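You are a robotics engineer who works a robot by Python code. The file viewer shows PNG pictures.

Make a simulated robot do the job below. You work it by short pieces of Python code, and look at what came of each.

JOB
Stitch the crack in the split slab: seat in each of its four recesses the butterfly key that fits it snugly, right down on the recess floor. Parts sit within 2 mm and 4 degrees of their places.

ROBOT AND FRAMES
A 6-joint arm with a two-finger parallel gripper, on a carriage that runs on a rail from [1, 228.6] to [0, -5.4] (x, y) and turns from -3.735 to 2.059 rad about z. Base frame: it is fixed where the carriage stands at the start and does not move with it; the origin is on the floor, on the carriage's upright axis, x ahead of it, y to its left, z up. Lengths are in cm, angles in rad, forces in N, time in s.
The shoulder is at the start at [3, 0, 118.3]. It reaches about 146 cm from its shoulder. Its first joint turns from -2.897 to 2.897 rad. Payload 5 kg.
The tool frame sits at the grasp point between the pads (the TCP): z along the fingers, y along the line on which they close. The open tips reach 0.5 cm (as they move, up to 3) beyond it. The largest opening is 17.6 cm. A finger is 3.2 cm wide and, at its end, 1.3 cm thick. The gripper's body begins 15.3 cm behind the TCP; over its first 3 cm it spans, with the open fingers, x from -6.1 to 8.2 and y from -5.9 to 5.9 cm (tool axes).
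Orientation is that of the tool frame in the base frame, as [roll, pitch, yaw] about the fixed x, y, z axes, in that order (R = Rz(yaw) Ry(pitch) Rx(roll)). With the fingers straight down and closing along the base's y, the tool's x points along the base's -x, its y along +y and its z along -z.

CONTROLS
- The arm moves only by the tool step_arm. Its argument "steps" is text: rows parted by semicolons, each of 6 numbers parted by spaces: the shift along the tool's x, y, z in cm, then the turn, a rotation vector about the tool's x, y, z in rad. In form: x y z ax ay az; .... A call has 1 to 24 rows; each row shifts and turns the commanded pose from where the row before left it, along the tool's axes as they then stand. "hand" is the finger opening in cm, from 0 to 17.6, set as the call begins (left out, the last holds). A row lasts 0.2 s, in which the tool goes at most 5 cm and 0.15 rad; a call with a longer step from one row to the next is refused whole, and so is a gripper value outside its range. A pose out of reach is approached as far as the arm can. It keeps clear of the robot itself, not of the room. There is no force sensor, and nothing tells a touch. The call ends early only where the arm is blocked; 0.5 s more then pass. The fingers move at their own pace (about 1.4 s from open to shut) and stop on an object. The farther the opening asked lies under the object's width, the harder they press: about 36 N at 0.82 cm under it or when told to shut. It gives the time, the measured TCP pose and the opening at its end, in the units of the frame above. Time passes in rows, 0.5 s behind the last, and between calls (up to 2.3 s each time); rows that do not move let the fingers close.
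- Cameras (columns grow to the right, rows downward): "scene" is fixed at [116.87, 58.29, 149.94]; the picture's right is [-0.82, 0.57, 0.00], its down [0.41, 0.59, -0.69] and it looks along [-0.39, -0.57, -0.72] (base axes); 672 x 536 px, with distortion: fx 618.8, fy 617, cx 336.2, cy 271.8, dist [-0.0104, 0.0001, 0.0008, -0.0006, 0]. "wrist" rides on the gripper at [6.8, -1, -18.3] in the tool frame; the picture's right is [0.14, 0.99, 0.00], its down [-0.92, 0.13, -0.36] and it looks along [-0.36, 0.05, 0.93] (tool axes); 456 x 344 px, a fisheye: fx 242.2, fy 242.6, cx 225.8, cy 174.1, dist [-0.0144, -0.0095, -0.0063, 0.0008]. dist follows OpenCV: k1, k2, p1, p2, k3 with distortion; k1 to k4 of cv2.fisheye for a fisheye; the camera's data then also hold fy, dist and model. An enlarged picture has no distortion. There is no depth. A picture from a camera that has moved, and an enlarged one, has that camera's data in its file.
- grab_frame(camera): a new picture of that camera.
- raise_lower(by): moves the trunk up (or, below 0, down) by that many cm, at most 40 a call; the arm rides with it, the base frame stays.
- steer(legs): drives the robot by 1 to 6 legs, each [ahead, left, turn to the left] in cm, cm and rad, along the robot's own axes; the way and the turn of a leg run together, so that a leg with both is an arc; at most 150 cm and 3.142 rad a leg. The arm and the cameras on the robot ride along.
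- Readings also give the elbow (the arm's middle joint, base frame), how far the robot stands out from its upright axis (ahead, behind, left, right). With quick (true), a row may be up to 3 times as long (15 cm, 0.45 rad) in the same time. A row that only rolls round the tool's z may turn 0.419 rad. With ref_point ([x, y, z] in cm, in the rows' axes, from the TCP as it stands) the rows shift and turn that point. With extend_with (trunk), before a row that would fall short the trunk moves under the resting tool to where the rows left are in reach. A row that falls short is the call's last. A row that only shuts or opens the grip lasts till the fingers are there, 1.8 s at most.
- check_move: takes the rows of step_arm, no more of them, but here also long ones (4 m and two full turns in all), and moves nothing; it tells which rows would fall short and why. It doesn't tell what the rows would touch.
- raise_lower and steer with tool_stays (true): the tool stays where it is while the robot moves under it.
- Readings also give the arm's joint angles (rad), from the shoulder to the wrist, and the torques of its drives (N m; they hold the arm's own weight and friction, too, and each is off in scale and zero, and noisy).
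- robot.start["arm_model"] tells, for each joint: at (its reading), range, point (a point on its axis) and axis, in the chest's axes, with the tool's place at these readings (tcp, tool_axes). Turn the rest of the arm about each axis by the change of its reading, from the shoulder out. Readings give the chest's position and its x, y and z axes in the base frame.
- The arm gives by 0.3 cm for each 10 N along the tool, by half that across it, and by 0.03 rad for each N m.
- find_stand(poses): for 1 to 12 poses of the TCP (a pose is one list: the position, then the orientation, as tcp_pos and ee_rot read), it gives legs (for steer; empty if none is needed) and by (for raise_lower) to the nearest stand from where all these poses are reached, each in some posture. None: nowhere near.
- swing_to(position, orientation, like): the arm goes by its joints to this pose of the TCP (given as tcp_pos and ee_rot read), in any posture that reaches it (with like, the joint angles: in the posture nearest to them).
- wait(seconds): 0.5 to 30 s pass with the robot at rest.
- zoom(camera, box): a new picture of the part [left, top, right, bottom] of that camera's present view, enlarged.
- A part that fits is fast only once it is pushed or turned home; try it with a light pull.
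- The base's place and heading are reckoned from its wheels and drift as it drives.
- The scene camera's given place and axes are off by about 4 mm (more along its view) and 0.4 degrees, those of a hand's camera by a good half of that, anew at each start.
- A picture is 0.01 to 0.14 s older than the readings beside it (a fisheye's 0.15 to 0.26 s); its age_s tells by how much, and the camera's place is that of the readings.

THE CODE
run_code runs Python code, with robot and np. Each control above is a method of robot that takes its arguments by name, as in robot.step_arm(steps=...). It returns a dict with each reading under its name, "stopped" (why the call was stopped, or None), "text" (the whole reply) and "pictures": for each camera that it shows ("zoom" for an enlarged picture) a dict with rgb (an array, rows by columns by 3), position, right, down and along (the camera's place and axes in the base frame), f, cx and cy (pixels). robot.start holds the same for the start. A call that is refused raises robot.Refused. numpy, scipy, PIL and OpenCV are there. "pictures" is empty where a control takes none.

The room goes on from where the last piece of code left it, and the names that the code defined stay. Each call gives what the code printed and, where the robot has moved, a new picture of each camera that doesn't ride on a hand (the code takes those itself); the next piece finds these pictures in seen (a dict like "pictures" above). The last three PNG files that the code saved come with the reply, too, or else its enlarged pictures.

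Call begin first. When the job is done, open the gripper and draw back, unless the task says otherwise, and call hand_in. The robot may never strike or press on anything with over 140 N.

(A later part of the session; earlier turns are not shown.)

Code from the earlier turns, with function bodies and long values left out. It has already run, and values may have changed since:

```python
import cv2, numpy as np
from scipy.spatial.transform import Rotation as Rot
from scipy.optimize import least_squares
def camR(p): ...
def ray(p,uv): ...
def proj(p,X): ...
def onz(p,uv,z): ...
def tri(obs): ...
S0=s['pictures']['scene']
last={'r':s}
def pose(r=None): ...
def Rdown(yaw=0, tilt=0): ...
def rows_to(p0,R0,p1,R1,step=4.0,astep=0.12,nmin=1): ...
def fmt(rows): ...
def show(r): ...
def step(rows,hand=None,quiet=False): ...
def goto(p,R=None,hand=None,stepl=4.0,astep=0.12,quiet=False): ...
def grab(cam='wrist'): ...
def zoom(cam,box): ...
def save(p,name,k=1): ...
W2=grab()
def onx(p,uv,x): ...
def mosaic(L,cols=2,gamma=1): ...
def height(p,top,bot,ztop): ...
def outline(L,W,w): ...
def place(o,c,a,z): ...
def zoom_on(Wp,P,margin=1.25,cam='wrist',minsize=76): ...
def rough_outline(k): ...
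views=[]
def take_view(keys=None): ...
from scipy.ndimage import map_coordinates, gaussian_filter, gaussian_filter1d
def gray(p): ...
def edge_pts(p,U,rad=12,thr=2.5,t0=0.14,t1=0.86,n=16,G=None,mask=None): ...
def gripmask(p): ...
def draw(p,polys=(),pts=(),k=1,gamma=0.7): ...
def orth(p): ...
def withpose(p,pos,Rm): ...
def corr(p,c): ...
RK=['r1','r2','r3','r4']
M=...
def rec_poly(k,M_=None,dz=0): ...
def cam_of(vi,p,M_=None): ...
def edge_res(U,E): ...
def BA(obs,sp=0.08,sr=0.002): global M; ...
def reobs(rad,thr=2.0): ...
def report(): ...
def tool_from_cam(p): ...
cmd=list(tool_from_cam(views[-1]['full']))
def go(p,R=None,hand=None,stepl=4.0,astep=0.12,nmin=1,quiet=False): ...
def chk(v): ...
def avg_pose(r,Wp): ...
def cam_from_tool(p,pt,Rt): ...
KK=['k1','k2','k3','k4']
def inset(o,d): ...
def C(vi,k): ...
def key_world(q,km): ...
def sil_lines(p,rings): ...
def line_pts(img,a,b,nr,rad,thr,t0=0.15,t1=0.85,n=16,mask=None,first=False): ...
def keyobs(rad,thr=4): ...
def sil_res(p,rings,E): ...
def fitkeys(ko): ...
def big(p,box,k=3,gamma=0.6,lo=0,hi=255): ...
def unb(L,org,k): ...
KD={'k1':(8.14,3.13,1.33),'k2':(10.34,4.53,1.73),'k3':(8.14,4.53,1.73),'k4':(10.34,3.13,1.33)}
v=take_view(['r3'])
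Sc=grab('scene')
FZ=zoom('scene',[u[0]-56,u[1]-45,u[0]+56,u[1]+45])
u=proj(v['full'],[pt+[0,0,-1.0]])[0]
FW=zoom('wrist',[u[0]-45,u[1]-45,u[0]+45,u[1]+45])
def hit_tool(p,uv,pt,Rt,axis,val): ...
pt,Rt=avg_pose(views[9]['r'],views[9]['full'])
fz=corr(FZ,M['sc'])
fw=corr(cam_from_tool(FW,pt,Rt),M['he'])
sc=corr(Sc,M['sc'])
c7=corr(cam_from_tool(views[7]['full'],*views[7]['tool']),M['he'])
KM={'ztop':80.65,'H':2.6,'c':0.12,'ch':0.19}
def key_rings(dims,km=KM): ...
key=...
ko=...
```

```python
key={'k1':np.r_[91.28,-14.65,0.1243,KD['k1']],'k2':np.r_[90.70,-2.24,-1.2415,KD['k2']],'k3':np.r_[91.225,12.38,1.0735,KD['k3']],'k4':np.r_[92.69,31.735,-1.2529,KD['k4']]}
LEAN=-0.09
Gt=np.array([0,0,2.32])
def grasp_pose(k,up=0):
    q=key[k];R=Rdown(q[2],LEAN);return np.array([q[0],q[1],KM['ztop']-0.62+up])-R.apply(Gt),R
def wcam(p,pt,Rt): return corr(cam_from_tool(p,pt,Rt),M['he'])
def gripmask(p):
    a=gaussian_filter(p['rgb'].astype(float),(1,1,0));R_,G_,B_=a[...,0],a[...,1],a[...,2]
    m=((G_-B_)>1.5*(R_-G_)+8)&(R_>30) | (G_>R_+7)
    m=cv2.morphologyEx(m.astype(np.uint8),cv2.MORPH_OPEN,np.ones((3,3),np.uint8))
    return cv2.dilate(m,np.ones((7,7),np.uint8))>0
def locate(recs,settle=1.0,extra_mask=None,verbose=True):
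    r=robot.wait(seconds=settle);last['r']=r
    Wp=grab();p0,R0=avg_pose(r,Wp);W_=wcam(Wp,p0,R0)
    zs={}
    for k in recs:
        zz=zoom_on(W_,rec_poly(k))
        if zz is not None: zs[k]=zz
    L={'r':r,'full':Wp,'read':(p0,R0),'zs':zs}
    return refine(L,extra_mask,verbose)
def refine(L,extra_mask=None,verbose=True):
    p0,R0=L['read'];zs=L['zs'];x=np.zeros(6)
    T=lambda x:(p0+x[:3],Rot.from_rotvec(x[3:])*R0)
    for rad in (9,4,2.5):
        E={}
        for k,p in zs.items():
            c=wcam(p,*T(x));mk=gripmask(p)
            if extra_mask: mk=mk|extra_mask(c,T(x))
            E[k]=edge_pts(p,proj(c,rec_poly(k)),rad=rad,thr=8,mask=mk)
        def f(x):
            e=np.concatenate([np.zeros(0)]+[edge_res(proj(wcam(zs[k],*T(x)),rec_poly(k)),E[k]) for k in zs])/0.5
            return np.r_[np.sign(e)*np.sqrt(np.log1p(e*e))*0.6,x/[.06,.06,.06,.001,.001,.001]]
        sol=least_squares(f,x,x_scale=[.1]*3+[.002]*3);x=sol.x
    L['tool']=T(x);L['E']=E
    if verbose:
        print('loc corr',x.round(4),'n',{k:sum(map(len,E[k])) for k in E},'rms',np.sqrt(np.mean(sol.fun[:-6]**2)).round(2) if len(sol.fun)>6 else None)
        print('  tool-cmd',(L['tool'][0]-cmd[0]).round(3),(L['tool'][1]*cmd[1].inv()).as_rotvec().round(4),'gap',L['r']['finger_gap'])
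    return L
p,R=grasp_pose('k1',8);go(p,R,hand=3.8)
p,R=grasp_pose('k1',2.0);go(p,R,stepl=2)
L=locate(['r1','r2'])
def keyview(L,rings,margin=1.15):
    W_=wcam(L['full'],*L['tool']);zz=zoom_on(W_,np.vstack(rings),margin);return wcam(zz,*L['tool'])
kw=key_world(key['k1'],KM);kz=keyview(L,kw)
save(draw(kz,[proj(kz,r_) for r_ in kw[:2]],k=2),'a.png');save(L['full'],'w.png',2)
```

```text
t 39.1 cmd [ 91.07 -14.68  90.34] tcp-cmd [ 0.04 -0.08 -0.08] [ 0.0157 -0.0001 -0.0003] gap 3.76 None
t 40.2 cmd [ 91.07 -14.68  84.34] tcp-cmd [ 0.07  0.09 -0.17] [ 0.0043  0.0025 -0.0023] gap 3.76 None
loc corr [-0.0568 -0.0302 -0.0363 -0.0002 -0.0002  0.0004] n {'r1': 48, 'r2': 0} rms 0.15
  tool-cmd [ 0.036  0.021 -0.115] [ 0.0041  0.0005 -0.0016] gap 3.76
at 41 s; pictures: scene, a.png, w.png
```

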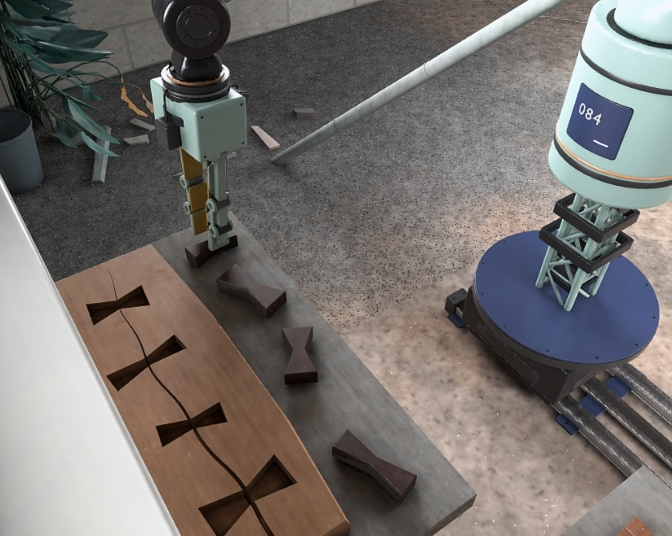

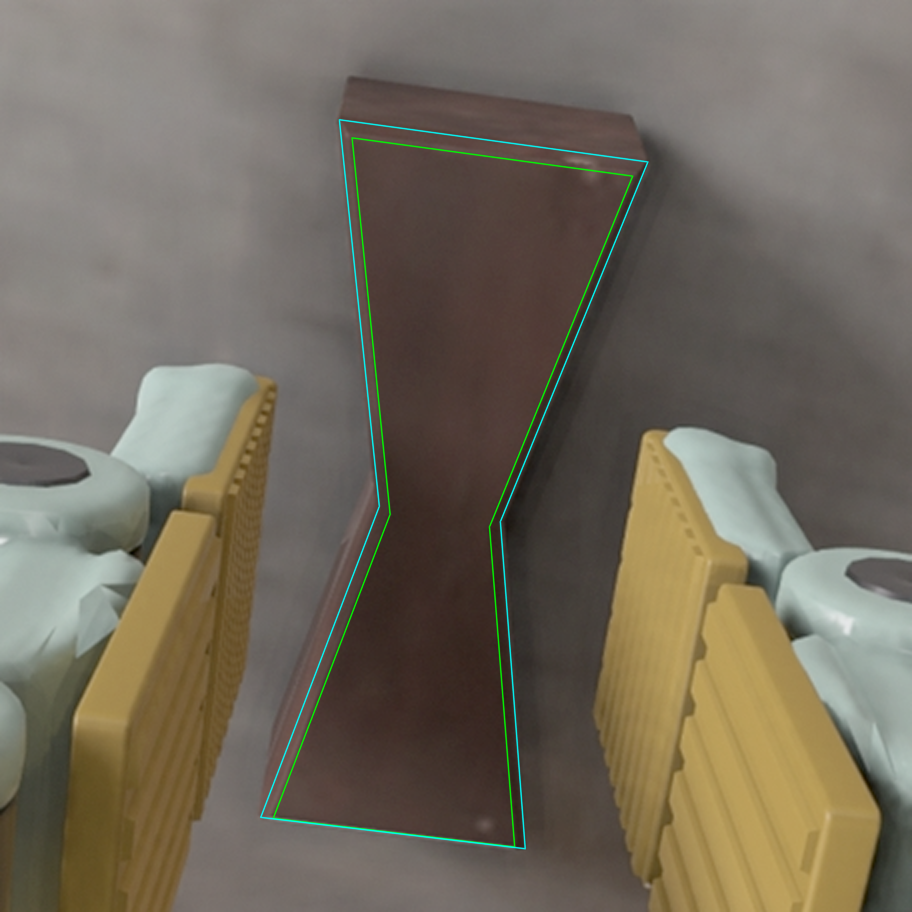

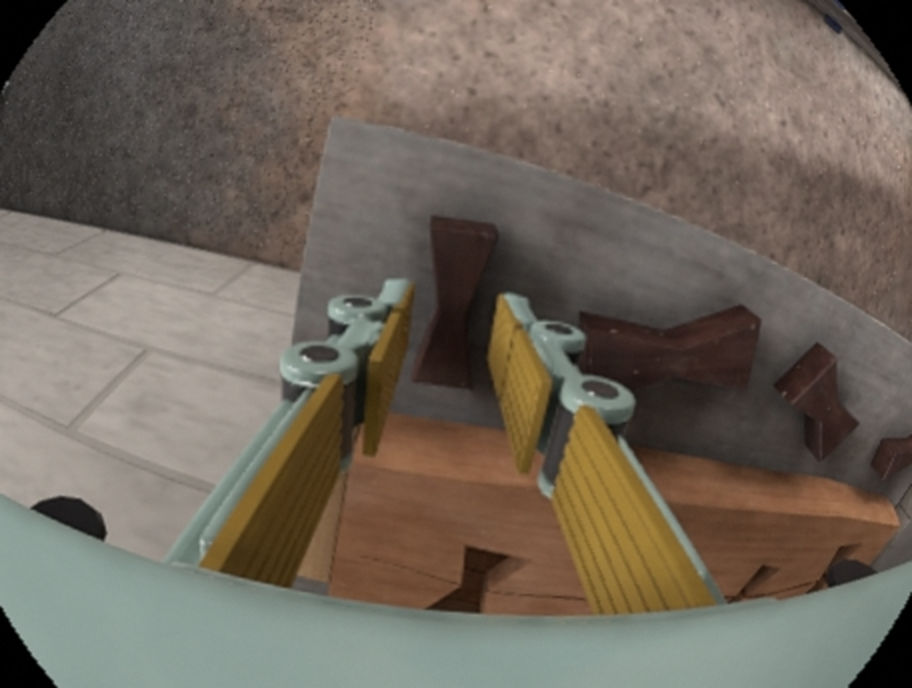

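```python
p,R=grasp_pose('k1',0);go(p+[-0.03,0,0.08],R,stepl=0.7)
L0=locate(['r1'])
KBOX=[225-62,175-70,225+62,175+54]
za=zoom('wrist',KBOX)
r=step([np.zeros(6)],hand=0.8)
L1=locate(['r1'])
zb=zoom('wrist',KBOX)
ims=[]
for L_,z_ in ((L0,za),(L1,zb)):
    c=wcam(z_,*L_['tool']);ims.append(draw(c,[proj(c,r_) for r_ in kw[:2]],k=2))
save(mosaic(ims),'a.png')
def scene_zoom(P,minsize=112):
    U=proj(corr(S0,M['sc']),P);c=(U.max(0)+U.min(0))/2;w_=max(minsize,(U.max(0)-U.min(0))[0]*1.1,(U.max(0)-U.min(0))[1]*1.1*1.25);h_=w_*0.8
    c[1]=min(c[1],536-h_/2-1)
    return corr(zoom('scene',[c[0]-w_/2,c[1]-h_/2,c[0]+w_/2,c[1]+h_/2]),M['sc'])
sz=scene_zoom(np.vstack(kw));save(draw(sz,[proj(sz,r_) for r_ in kw[:3]],k=2),'b.png')
```

```text
t 42.2 cmd [ 91.04 -14.68  82.42] tcp-cmd [-0.06  0.08 -0.15] [ 0.0043  0.0025 -0.0023] gap 3.76 None
loc corr [-0.0031 -0.0473 -0.0215 -0.      0.0001 -0.0001] n {'r1': 32} rms 0.08
  tool-cmd [-0.018 -0.01  -0.146] [ 0.0034  0.0013 -0.0025] gap 3.76
t 44.1 tcp [90.97, -14.6, 82.3] rot [3.137, 0.088, -3.02] gap 2.12 stopped None
loc corr [-0.0028 -0.0483 -0.0215 -0.0001  0.0001 -0.0001] n {'r1': 32} rms 0.09
  tool-cmd [-0.018 -0.011 -0.156] [ 0.0034  0.0013 -0.0024] gap 2.12
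at 45 s; pictures: scene, a.png, b.png
```

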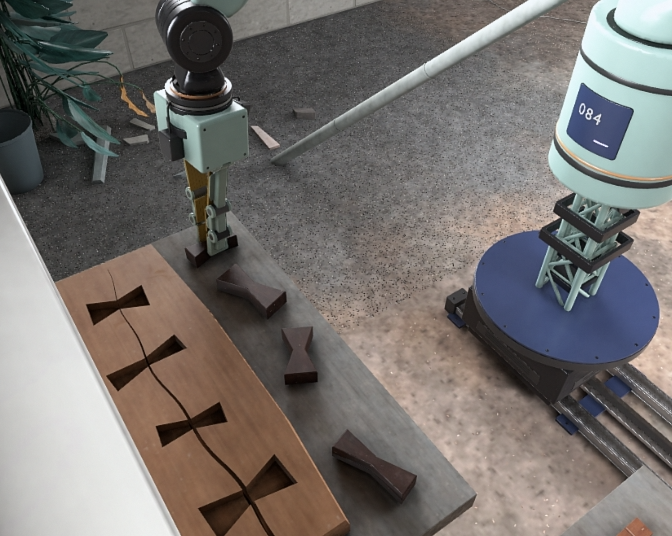

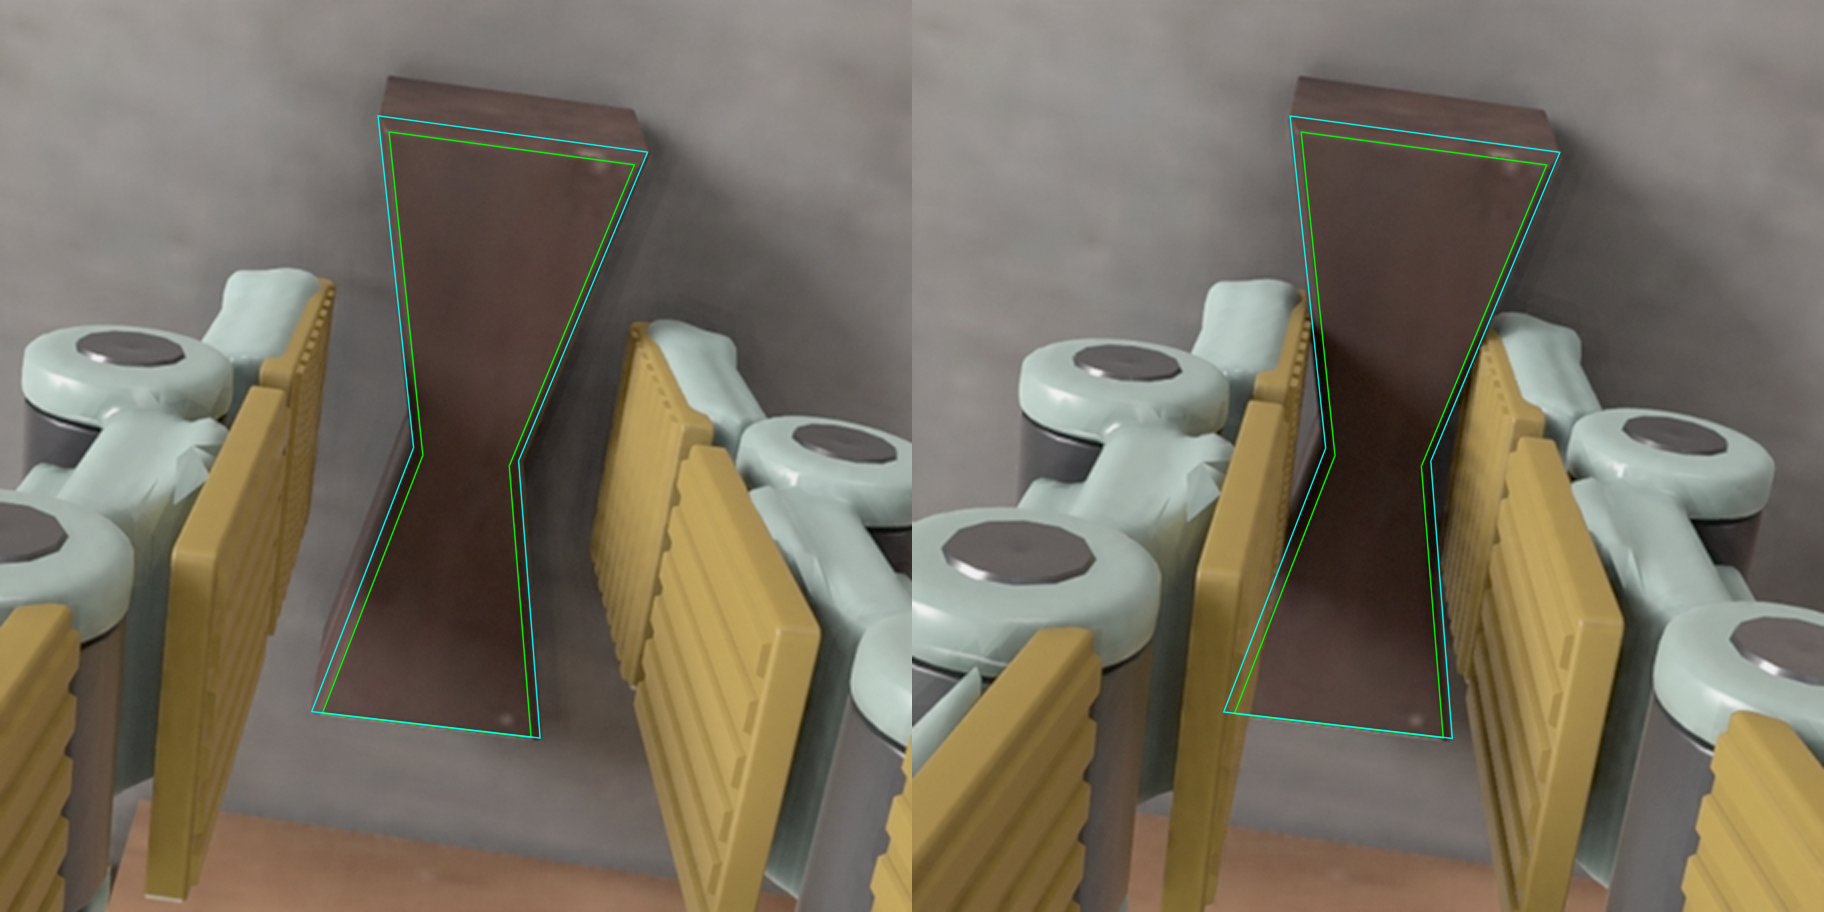

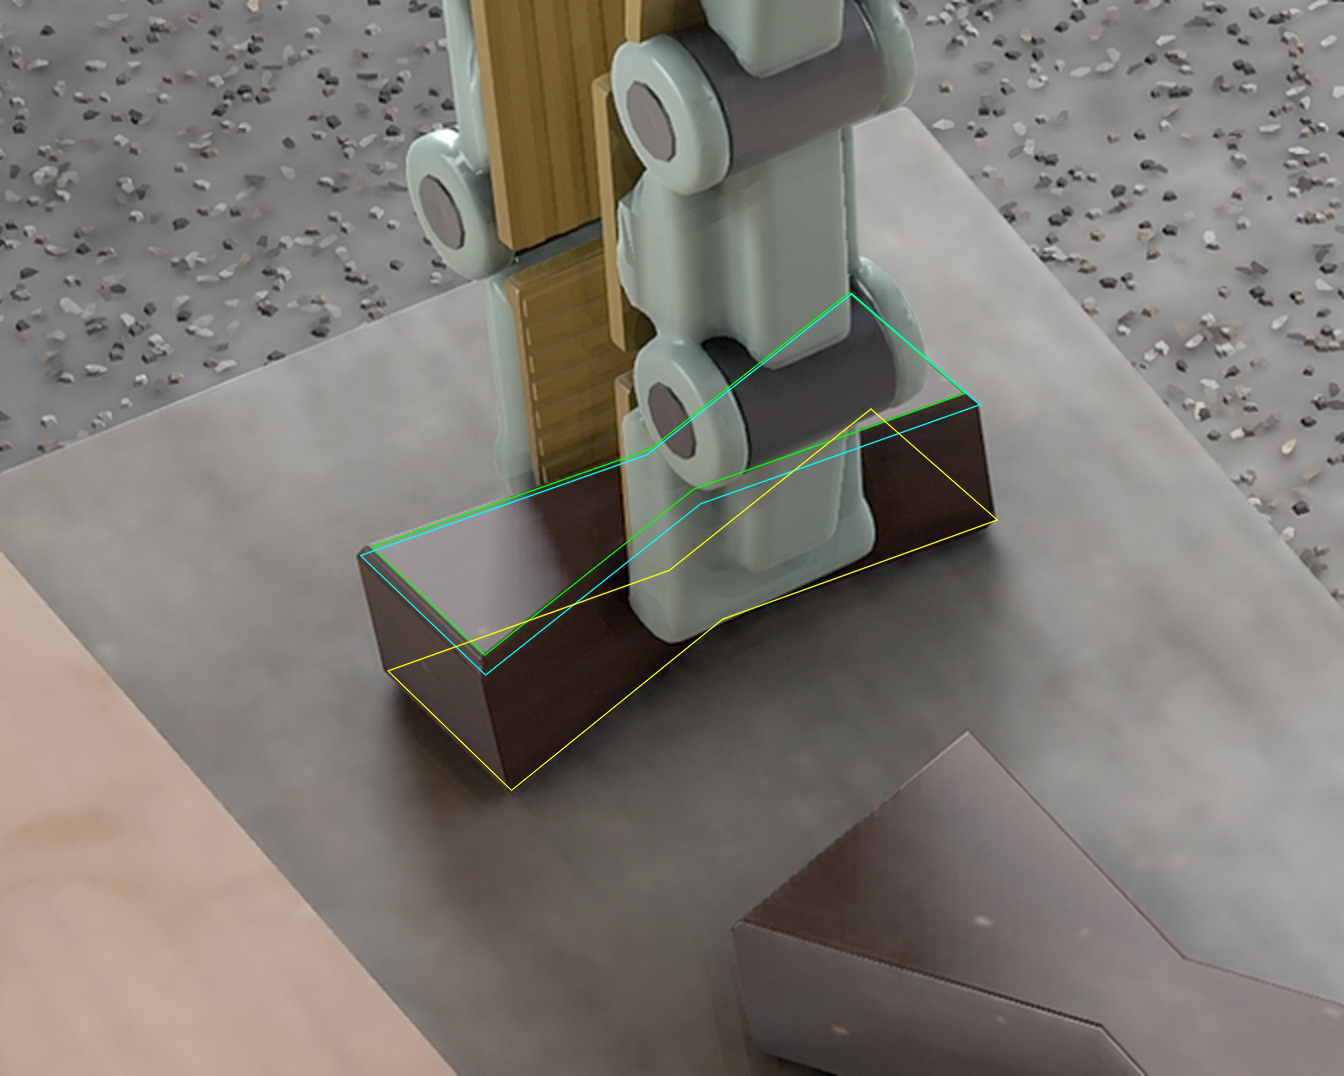

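```python
def hold_from(k,L):
    pt,Rt=L['tool'];q=key[k]
    return {'k':k,'p':Rt.inv().apply(np.array([q[0],q[1],KM['ztop']])-pt),'R':Rt.inv()*Rot.from_euler('z',q[2])}
held=hold_from('k1',L1);print(held['p'])
def held_pose(tool,h=None):
    h=h or held;return tool[0]+tool[1].apply(h['p']),tool[1]*h['R']
def held_rings(tool,h=None):
    h=h or held;p,R=held_pose(tool,h);return [R.apply(r_)+p for r_ in key_rings(KD[h['k']])]
def target_tool(rk,gapz,h=None):
    # tool pose that puts the key's bottom gapz above the slab top
    h=h or held;q=M['rec'][rk];Rk=Rot.from_euler('z',q[2]);pk=np.array([q[0],q[1],M['z']+gapz+KM['H']])
    Rt=Rk*h['R'].inv();return pk-Rt.apply(h['p']),Rt
def keymask(c,tool,grow=9):
    m=np.zeros(c['rgb'].shape[:2],np.uint8);Us=[proj(c,r_) for r_ in held_rings(tool)]
    for half in ([0,1,4,5],[1,2,3,4]):
        cv2.fillConvexPoly(m,cv2.convexHull(np.vstack([U[half] for U in Us]).round().astype(np.int32)),1)
    return cv2.dilate(m,np.ones((grow,grow),np.uint8))>0
go(cmd[0]+[0,0,1.5],stepl=0.75)
go(cmd[0]+[0,0,7],stepl=2.5)
p,R=target_tool('r3',4.0);go(p,R,stepl=3)
p,R=target_tool('r3',2.0);go(p,R,stepl=1)
L2=locate(RK,extra_mask=keymask)
def show_held(L,rk,a='a.png',b='b.png'):
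    zc=wcam(zoom('wrist',KBOX),*L['tool']);hr=held_rings(L['tool']);L['kz']=zc
    pk,Rk=held_pose(L['tool']);q=M['rec'][rk];Rr=Rot.from_euler('z',q[2])
    bot=pk+Rk.apply([0,0,-KM['H']])
    print('key bottom - recess',Rr.inv().apply(bot-[q[0],q[1],M['z']]).round(3),'rot',(Rr.inv()*Rk).as_rotvec().round(4))
    sz=scene_zoom(np.vstack(hr+[rec_poly(rk)]));L['sz']=sz
    save(draw(zc,[proj(zc,r_) for r_ in hr[:3]+[rec_poly(rk)]],k=2),a)
    save(draw(sz,[proj(sz,r_) for r_ in hr[:3]+[rec_poly(rk)]],k=2),b)
show_held(L2,'r3');save(L2['full'],'w.png',2)
```

```text
[-0.1122  0.0001  1.6312]
t 46.0 cmd [ 91.04 -14.68  83.92] tcp-cmd [-0.18 -0.15 -0.18] [ 0.0043  0.0025 -0.0023] gap 2.12 None
t 47.0 cmd [ 91.04 -14.68  90.92] tcp-cmd [-0.13 -0.07 -0.22] [ 0.0043  0.0025 -0.0023] gap 2.12 None
t 49.7 cmd [108.62  15.69  90.45] tcp-cmd [-0.14 -0.06 -0.07] [-0.0024  0.0036  0.0024] gap 2.12 None
t 50.6 cmd [108.62  15.69  88.45] tcp-cmd [-0.25 -0.14  0.03] [ 0.0048 -0.0016  0.0031] gap 2.12 None
loc corr [ 0.1086 -0.0067 -0.0082  0.0001  0.0001  0.0007] n {'r1': 96, 'r2': 85, 'r3': 16, 'r4': 56} rms 0.08
  tool-cmd [-0.051 -0.102  0.038] [ 0.0047 -0.0024  0.0039] gap 2.12
key bottom - recess [-0.027 -0.087  2.039] rot [ 0.005  -0.0016  0.0039]
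at 52 s; pictures: scene, a.png, b.png, w.png
```

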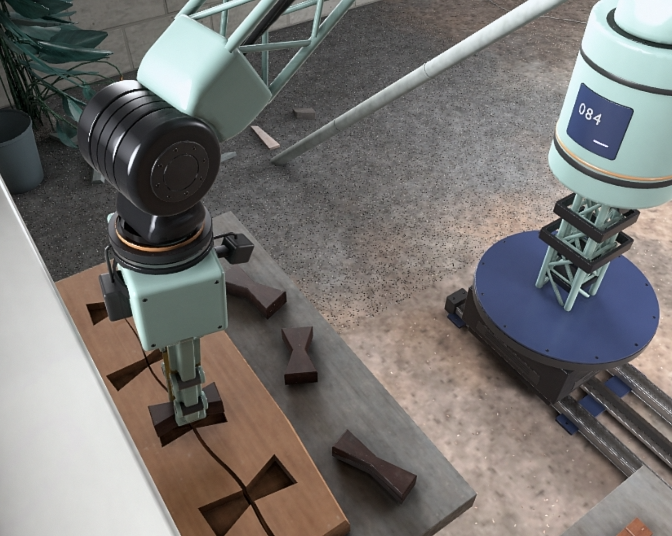

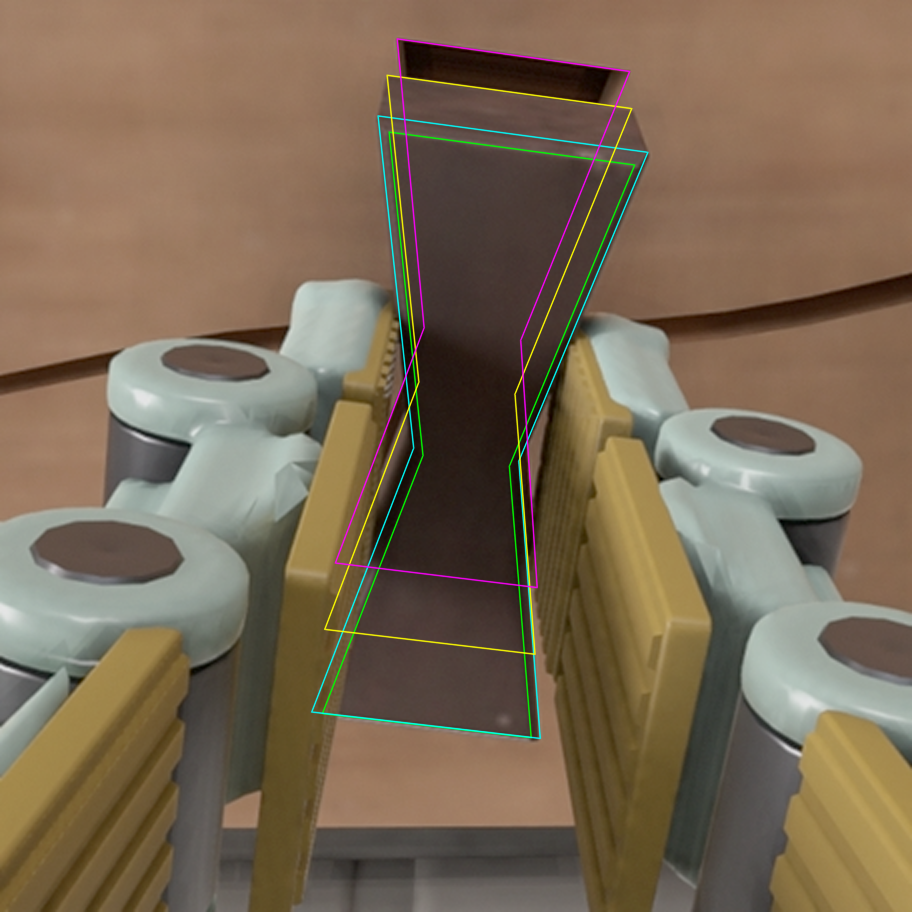

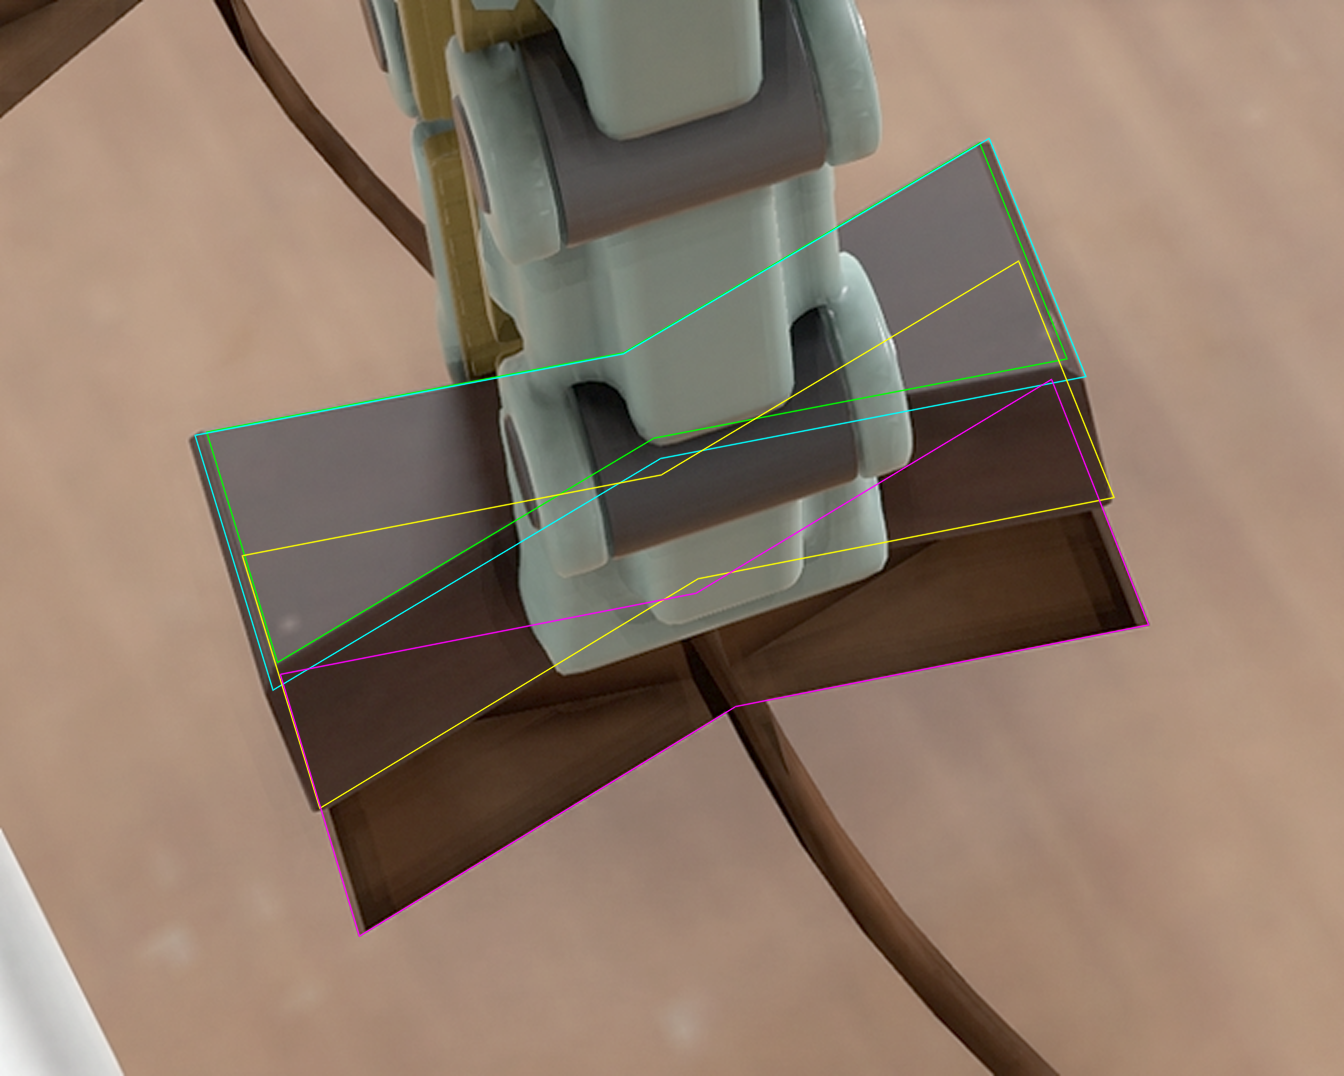

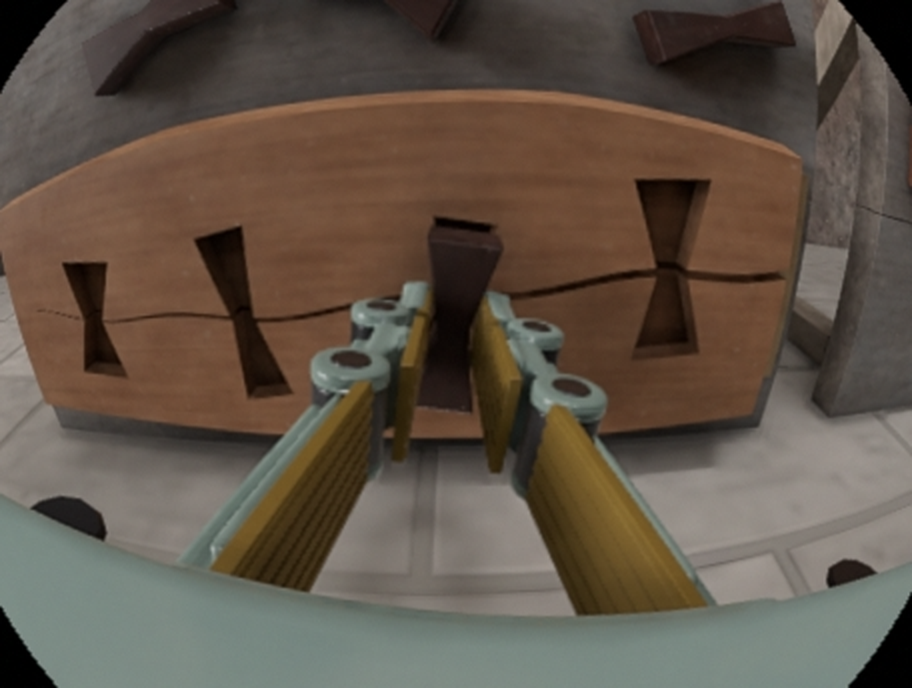

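```python
def fit_held(L,thr=6,rads=(6,3),apply=True):
    global held
    cams=[L['kz'],L['sz']];x=np.zeros(6);h0=dict(held)
    H_=lambda x:{'k':h0['k'],'p':h0['p']+x[:3],'R':Rot.from_rotvec(x[3:])*h0['R']}
    for rad in rads:
        EE=[]
        for c in cams:
            G=gaussian_filter(c['rgb'][...,0].astype(float),0.6);mk=gripmask(c)
            EE.append([line_pts(G,a,b,nr,rad,thr,t0=.06,t1=.94,n=24,mask=mk) for m,a,b,nr in sil_lines(c,held_rings(L['tool'],H_(x)))])
        def f(x):
            e=np.concatenate([sil_res(c,held_rings(L['tool'],H_(x)),E) for c,E in zip(cams,EE)])/0.7
            return np.r_[np.sign(e)*np.sqrt(np.log1p(e*e))*0.5,x/[.06,.06,.05,.006,.008,.008]]
        x=least_squares(f,x,x_scale=[.1]*3+[.01]*3).x
    print('held corr',x.round(4))
    for c,E in zip(cams,EE):
        hr=held_rings(L['tool'],H_(x));print('  ',[(len(e),round(float(np.mean(sil_res(c,hr,[e if j==i else e[:0] for j in range(6)]))),1)) if len(e) else None for i,e in enumerate(E)])
    if apply: held=H_(x)
    return EE
def err(L,rk):
    pk,Rk=held_pose(L['tool']);q=M['rec'][rk];Rr=Rot.from_euler('z',q[2]);bot=pk+Rk.apply([0,0,-KM['H']])
    e=Rr.inv().apply(bot-[q[0],q[1],M['z']]);print('key bottom - recess',e.round(3),'rot',(Rr.inv()*Rk).as_rotvec().round(4));return e
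def servo(L,rk,gapz,stepl=0.5,gain=1.0,rot=True):
    pT,RT=target_tool(rk,gapz);pt,Rt=L['tool']
    if not rot:
        pk,Rk=held_pose(L['tool']);q=M['rec'][rk];bot=pk+Rk.apply([0,0,-KM['H']])
        return go(cmd[0]+(np.array([q[0],q[1],M['z']+gapz])-bot),cmd[1],stepl=stepl)
    return go(cmd[0]+(pT-pt),Rot.from_rotvec(gain*(RT*Rt.inv()).as_rotvec())*cmd[1],stepl=stepl)
EE=fit_held(L2);err(L2,'r3')
servo(L2,'r3',0.5)
L3=locate(RK,extra_mask=keymask);show_held(L3,'r3');fit_held(L3,apply=False);
```

```text
held corr [-0.0245  0.0078 -0.0013 -0.0017  0.0051  0.0029]
   [(18, 1.7), (12, -2.9), (23, -0.1), (10, 1.4), (17, 0.2), None]
   [(9, -0.0), (14, -0.0), (24, 2.9), None, None, (24, 0.2)]
key bottom - recess [-0.016 -0.074  2.042] rot [0.0069 0.0035 0.0012]
t 52.9 cmd [108.64  15.79  86.91] tcp-cmd [-0.07 -0.21  0.02] [-0.0001  0.0007  0.0022] gap 2.12 None
loc corr [ 0.0743 -0.0037  0.0789  0.      0.0001  0.0015] n {'r1': 96, 'r2': 85, 'r3': 16, 'r4': 61} rms 0.07
  tool-cmd [ 0.038 -0.103  0.044] [-0.0001 -0.0005  0.0048] gap 2.12
key bottom - recess [ 0.084 -0.007  0.505] rot [-0.005   0.0011  0.0009]
held corr [ 0.0057  0.0033  0.004  -0.0023 -0.0026 -0.0007]
   [(12, -2.9), (12, -2.5), (23, -0.1), (5, 1.2), (14, -0.3), None]
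   [(7, 0.0), (14, 0.2), (24, 3.0), None, None, (24, 0.1)]
at 54 s; pictures: scene, a.png, b.png
```

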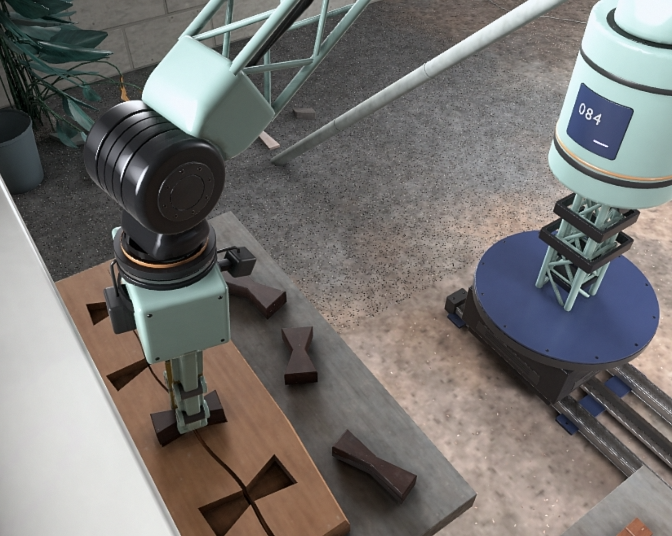

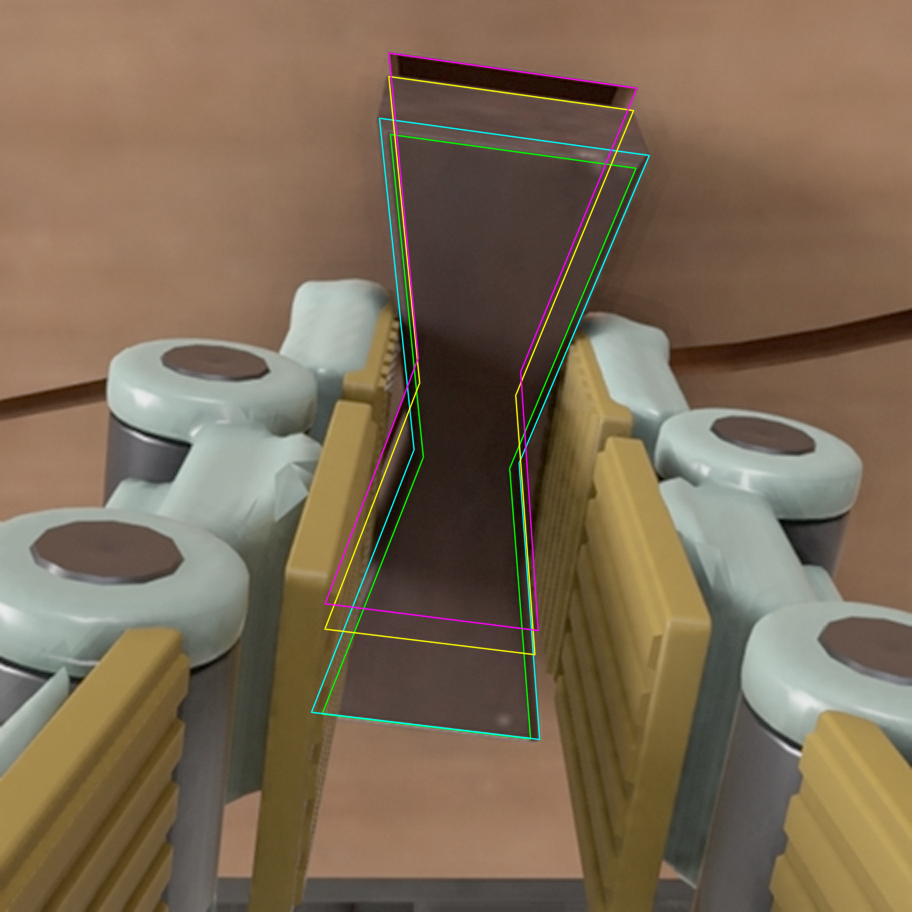

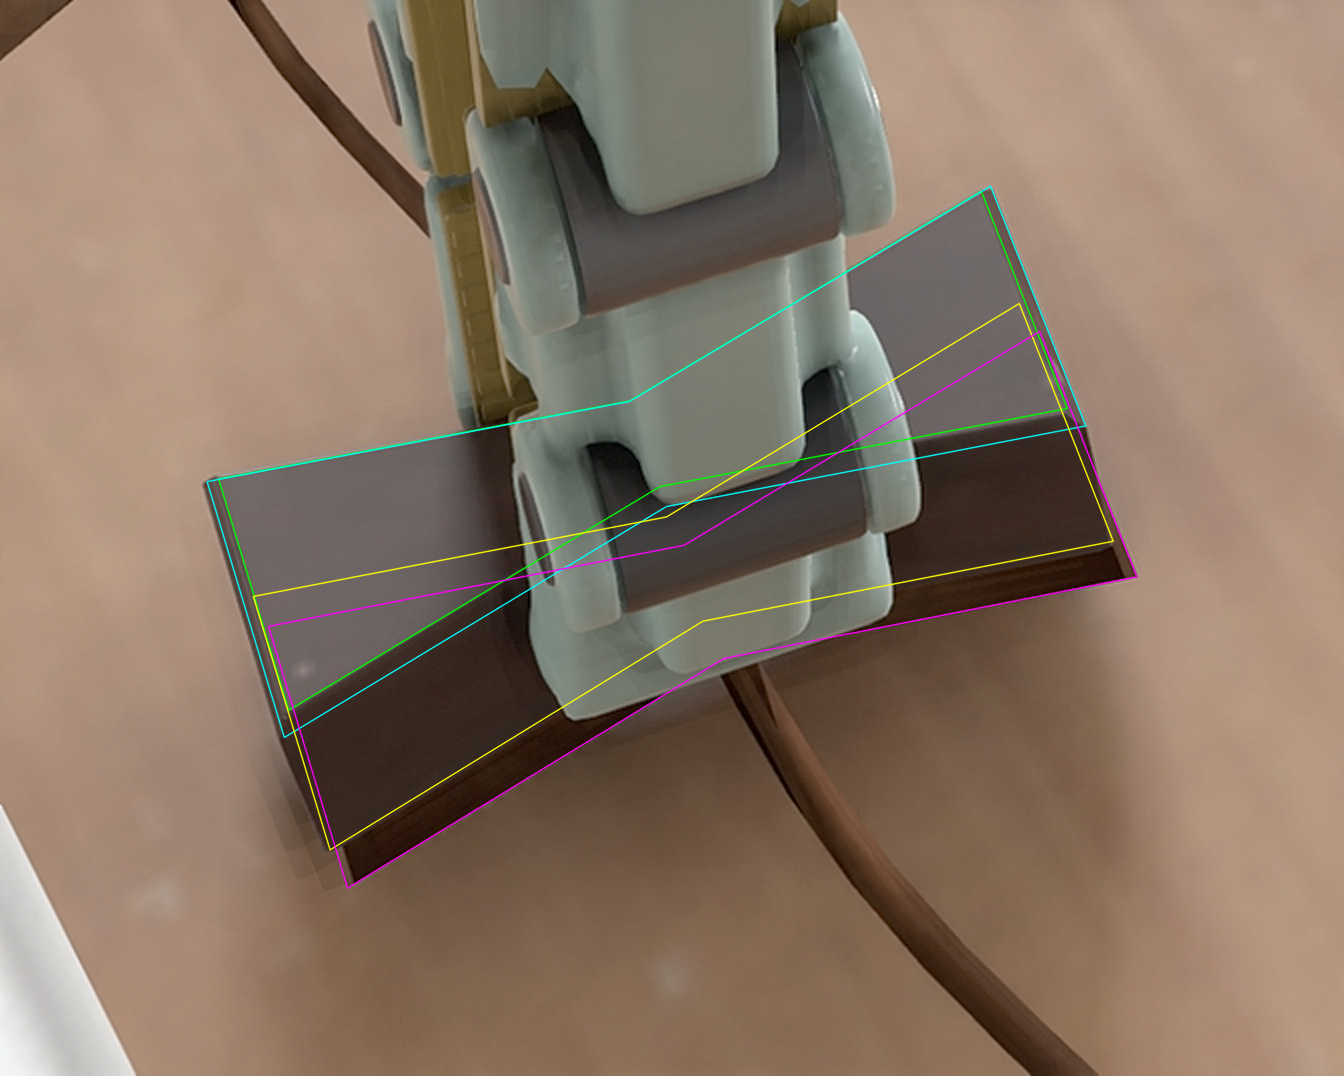

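```python
KD={'k1':(8.20,3.17,1.37),'k2':(10.40,4.57,1.77),'k3':(8.20,4.57,1.77),'k4':(10.40,3.17,1.37)}
for k in KK: key[k][3:]=KD[k]
fit_held(L3);err(L3,'r3')
servo(L3,'r3',0.08,rot=False)
L4=locate(RK,extra_mask=keymask);show_held(L4,'r3');fit_held(L4,apply=False);
```

```text
held corr [-0.0154 -0.0315  0.0771  0.003   0.0018  0.0031]
   [(12, 0.0), (10, 2.5), (23, -0.1), (5, -0.1), (14, 0.3), None]
   [(7, -0.2), (14, 0.0), (24, 0.2), None, None, (24, 0.1)]
key bottom - recess [ 0.102 -0.045  0.43 ] rot [-0.0077  0.0028 -0.0025]
t 54.4 cmd [108.55  15.85  86.55] tcp-cmd [ 0.02 -0.04 -0.12] [-0.0001  0.0007  0.0022] gap 2.12 None
loc corr [ 0.0195 -0.0854  0.0468 -0.0005  0.0001  0.0016] n {'r1': 96, 'r2': 80, 'r3': 0, 'r4': 58} rms 0.09
  tool-cmd [ 0.048 -0.1    0.005] [-0.0005 -0.0002  0.0048] gap 2.12
key bottom - recess [0.008 0.002 0.041] rot [-0.0081  0.003  -0.0026]
held corr [ 0.0022 -0.0072  0.0015  0.0019  0.0007  0.0009]
   [(11, -0.1), (9, 1.3), (23, 0.0), None, (8, 0.0), (24, 3.2)]
   [(8, -0.1), (14, 0.1), (24, 0.3), None, None, (24, 0.1)]
at 55 s; pictures: scene, a.png, b.png
```

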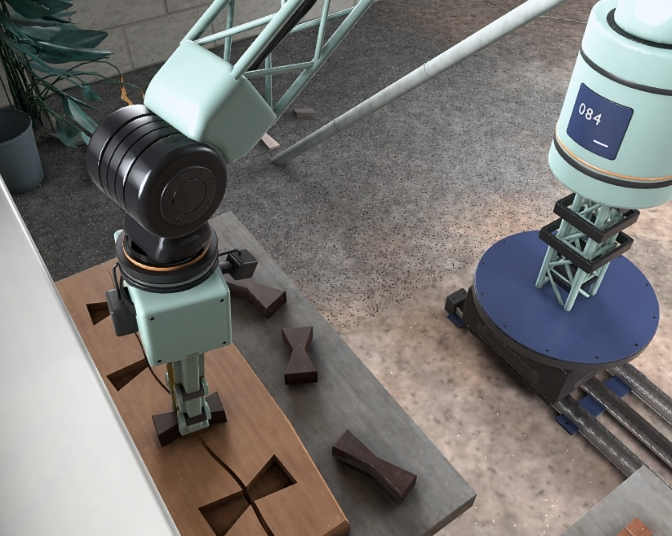

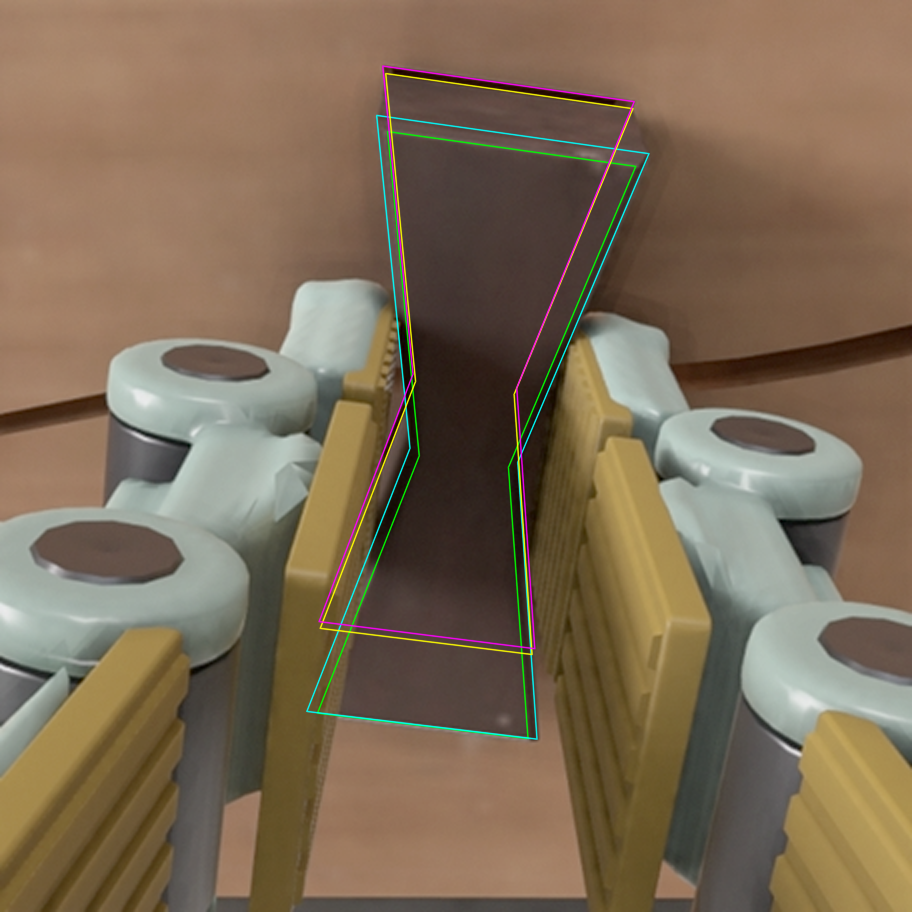

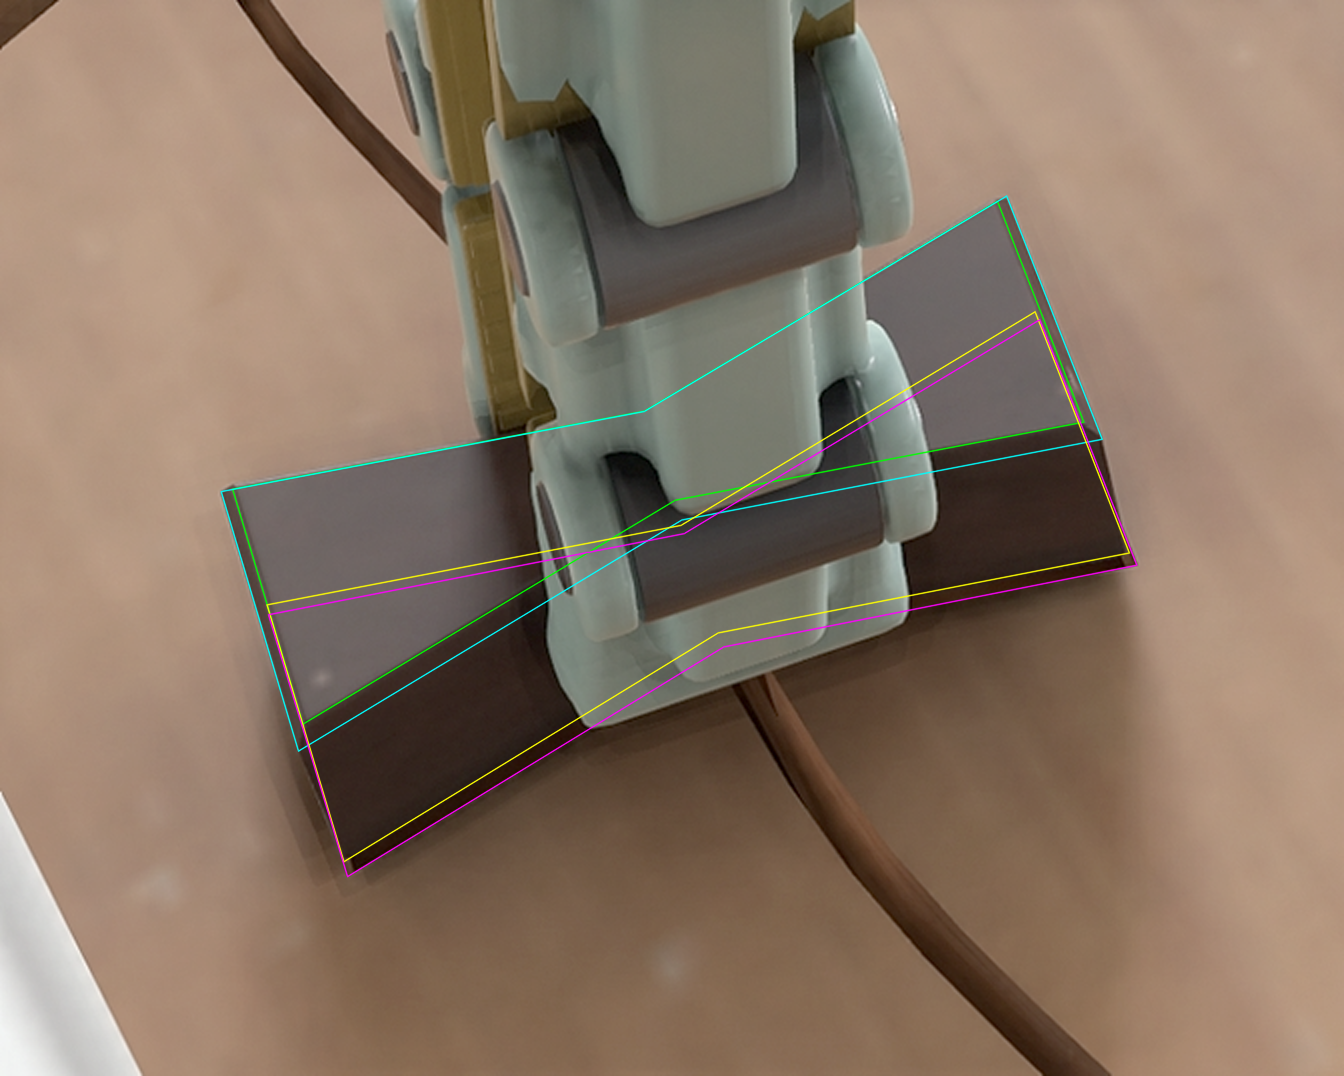

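```python
go(cmd[0]+[0,0,-0.6],stepl=0.15)
L5=locate(RK,extra_mask=keymask);show_held(L5,'r3');print(L5['r']['joint torques'],L4['r']['joint torques'])
```

```text
t 56.6 cmd [108.55  15.85  85.95] tcp-cmd [-0.06 -0.11 -0.16] [-0.0001  0.0007  0.0022] gap 2.12 None
loc corr [ 0.042   0.0021  0.0893 -0.0002 -0.0003  0.0014] n {'r2': 85, 'r3': 0, 'r4': 59} rms 0.09
  tool-cmd [ 0.05  -0.094  0.028] [-0.0013 -0.0001  0.005 ] gap 2.12
key bottom - recess [ 0.009  0.005 -0.536] rot [-0.009   0.003  -0.0024]
[3.84, -81.84, -4.0, -18.54, -0.39, -0.09, 0.16] [2.99, -81.38, -3.42, -19.15, -0.56, -0.13, 0.21]
at 58 s; pictures: scene, a.png, b.png
```

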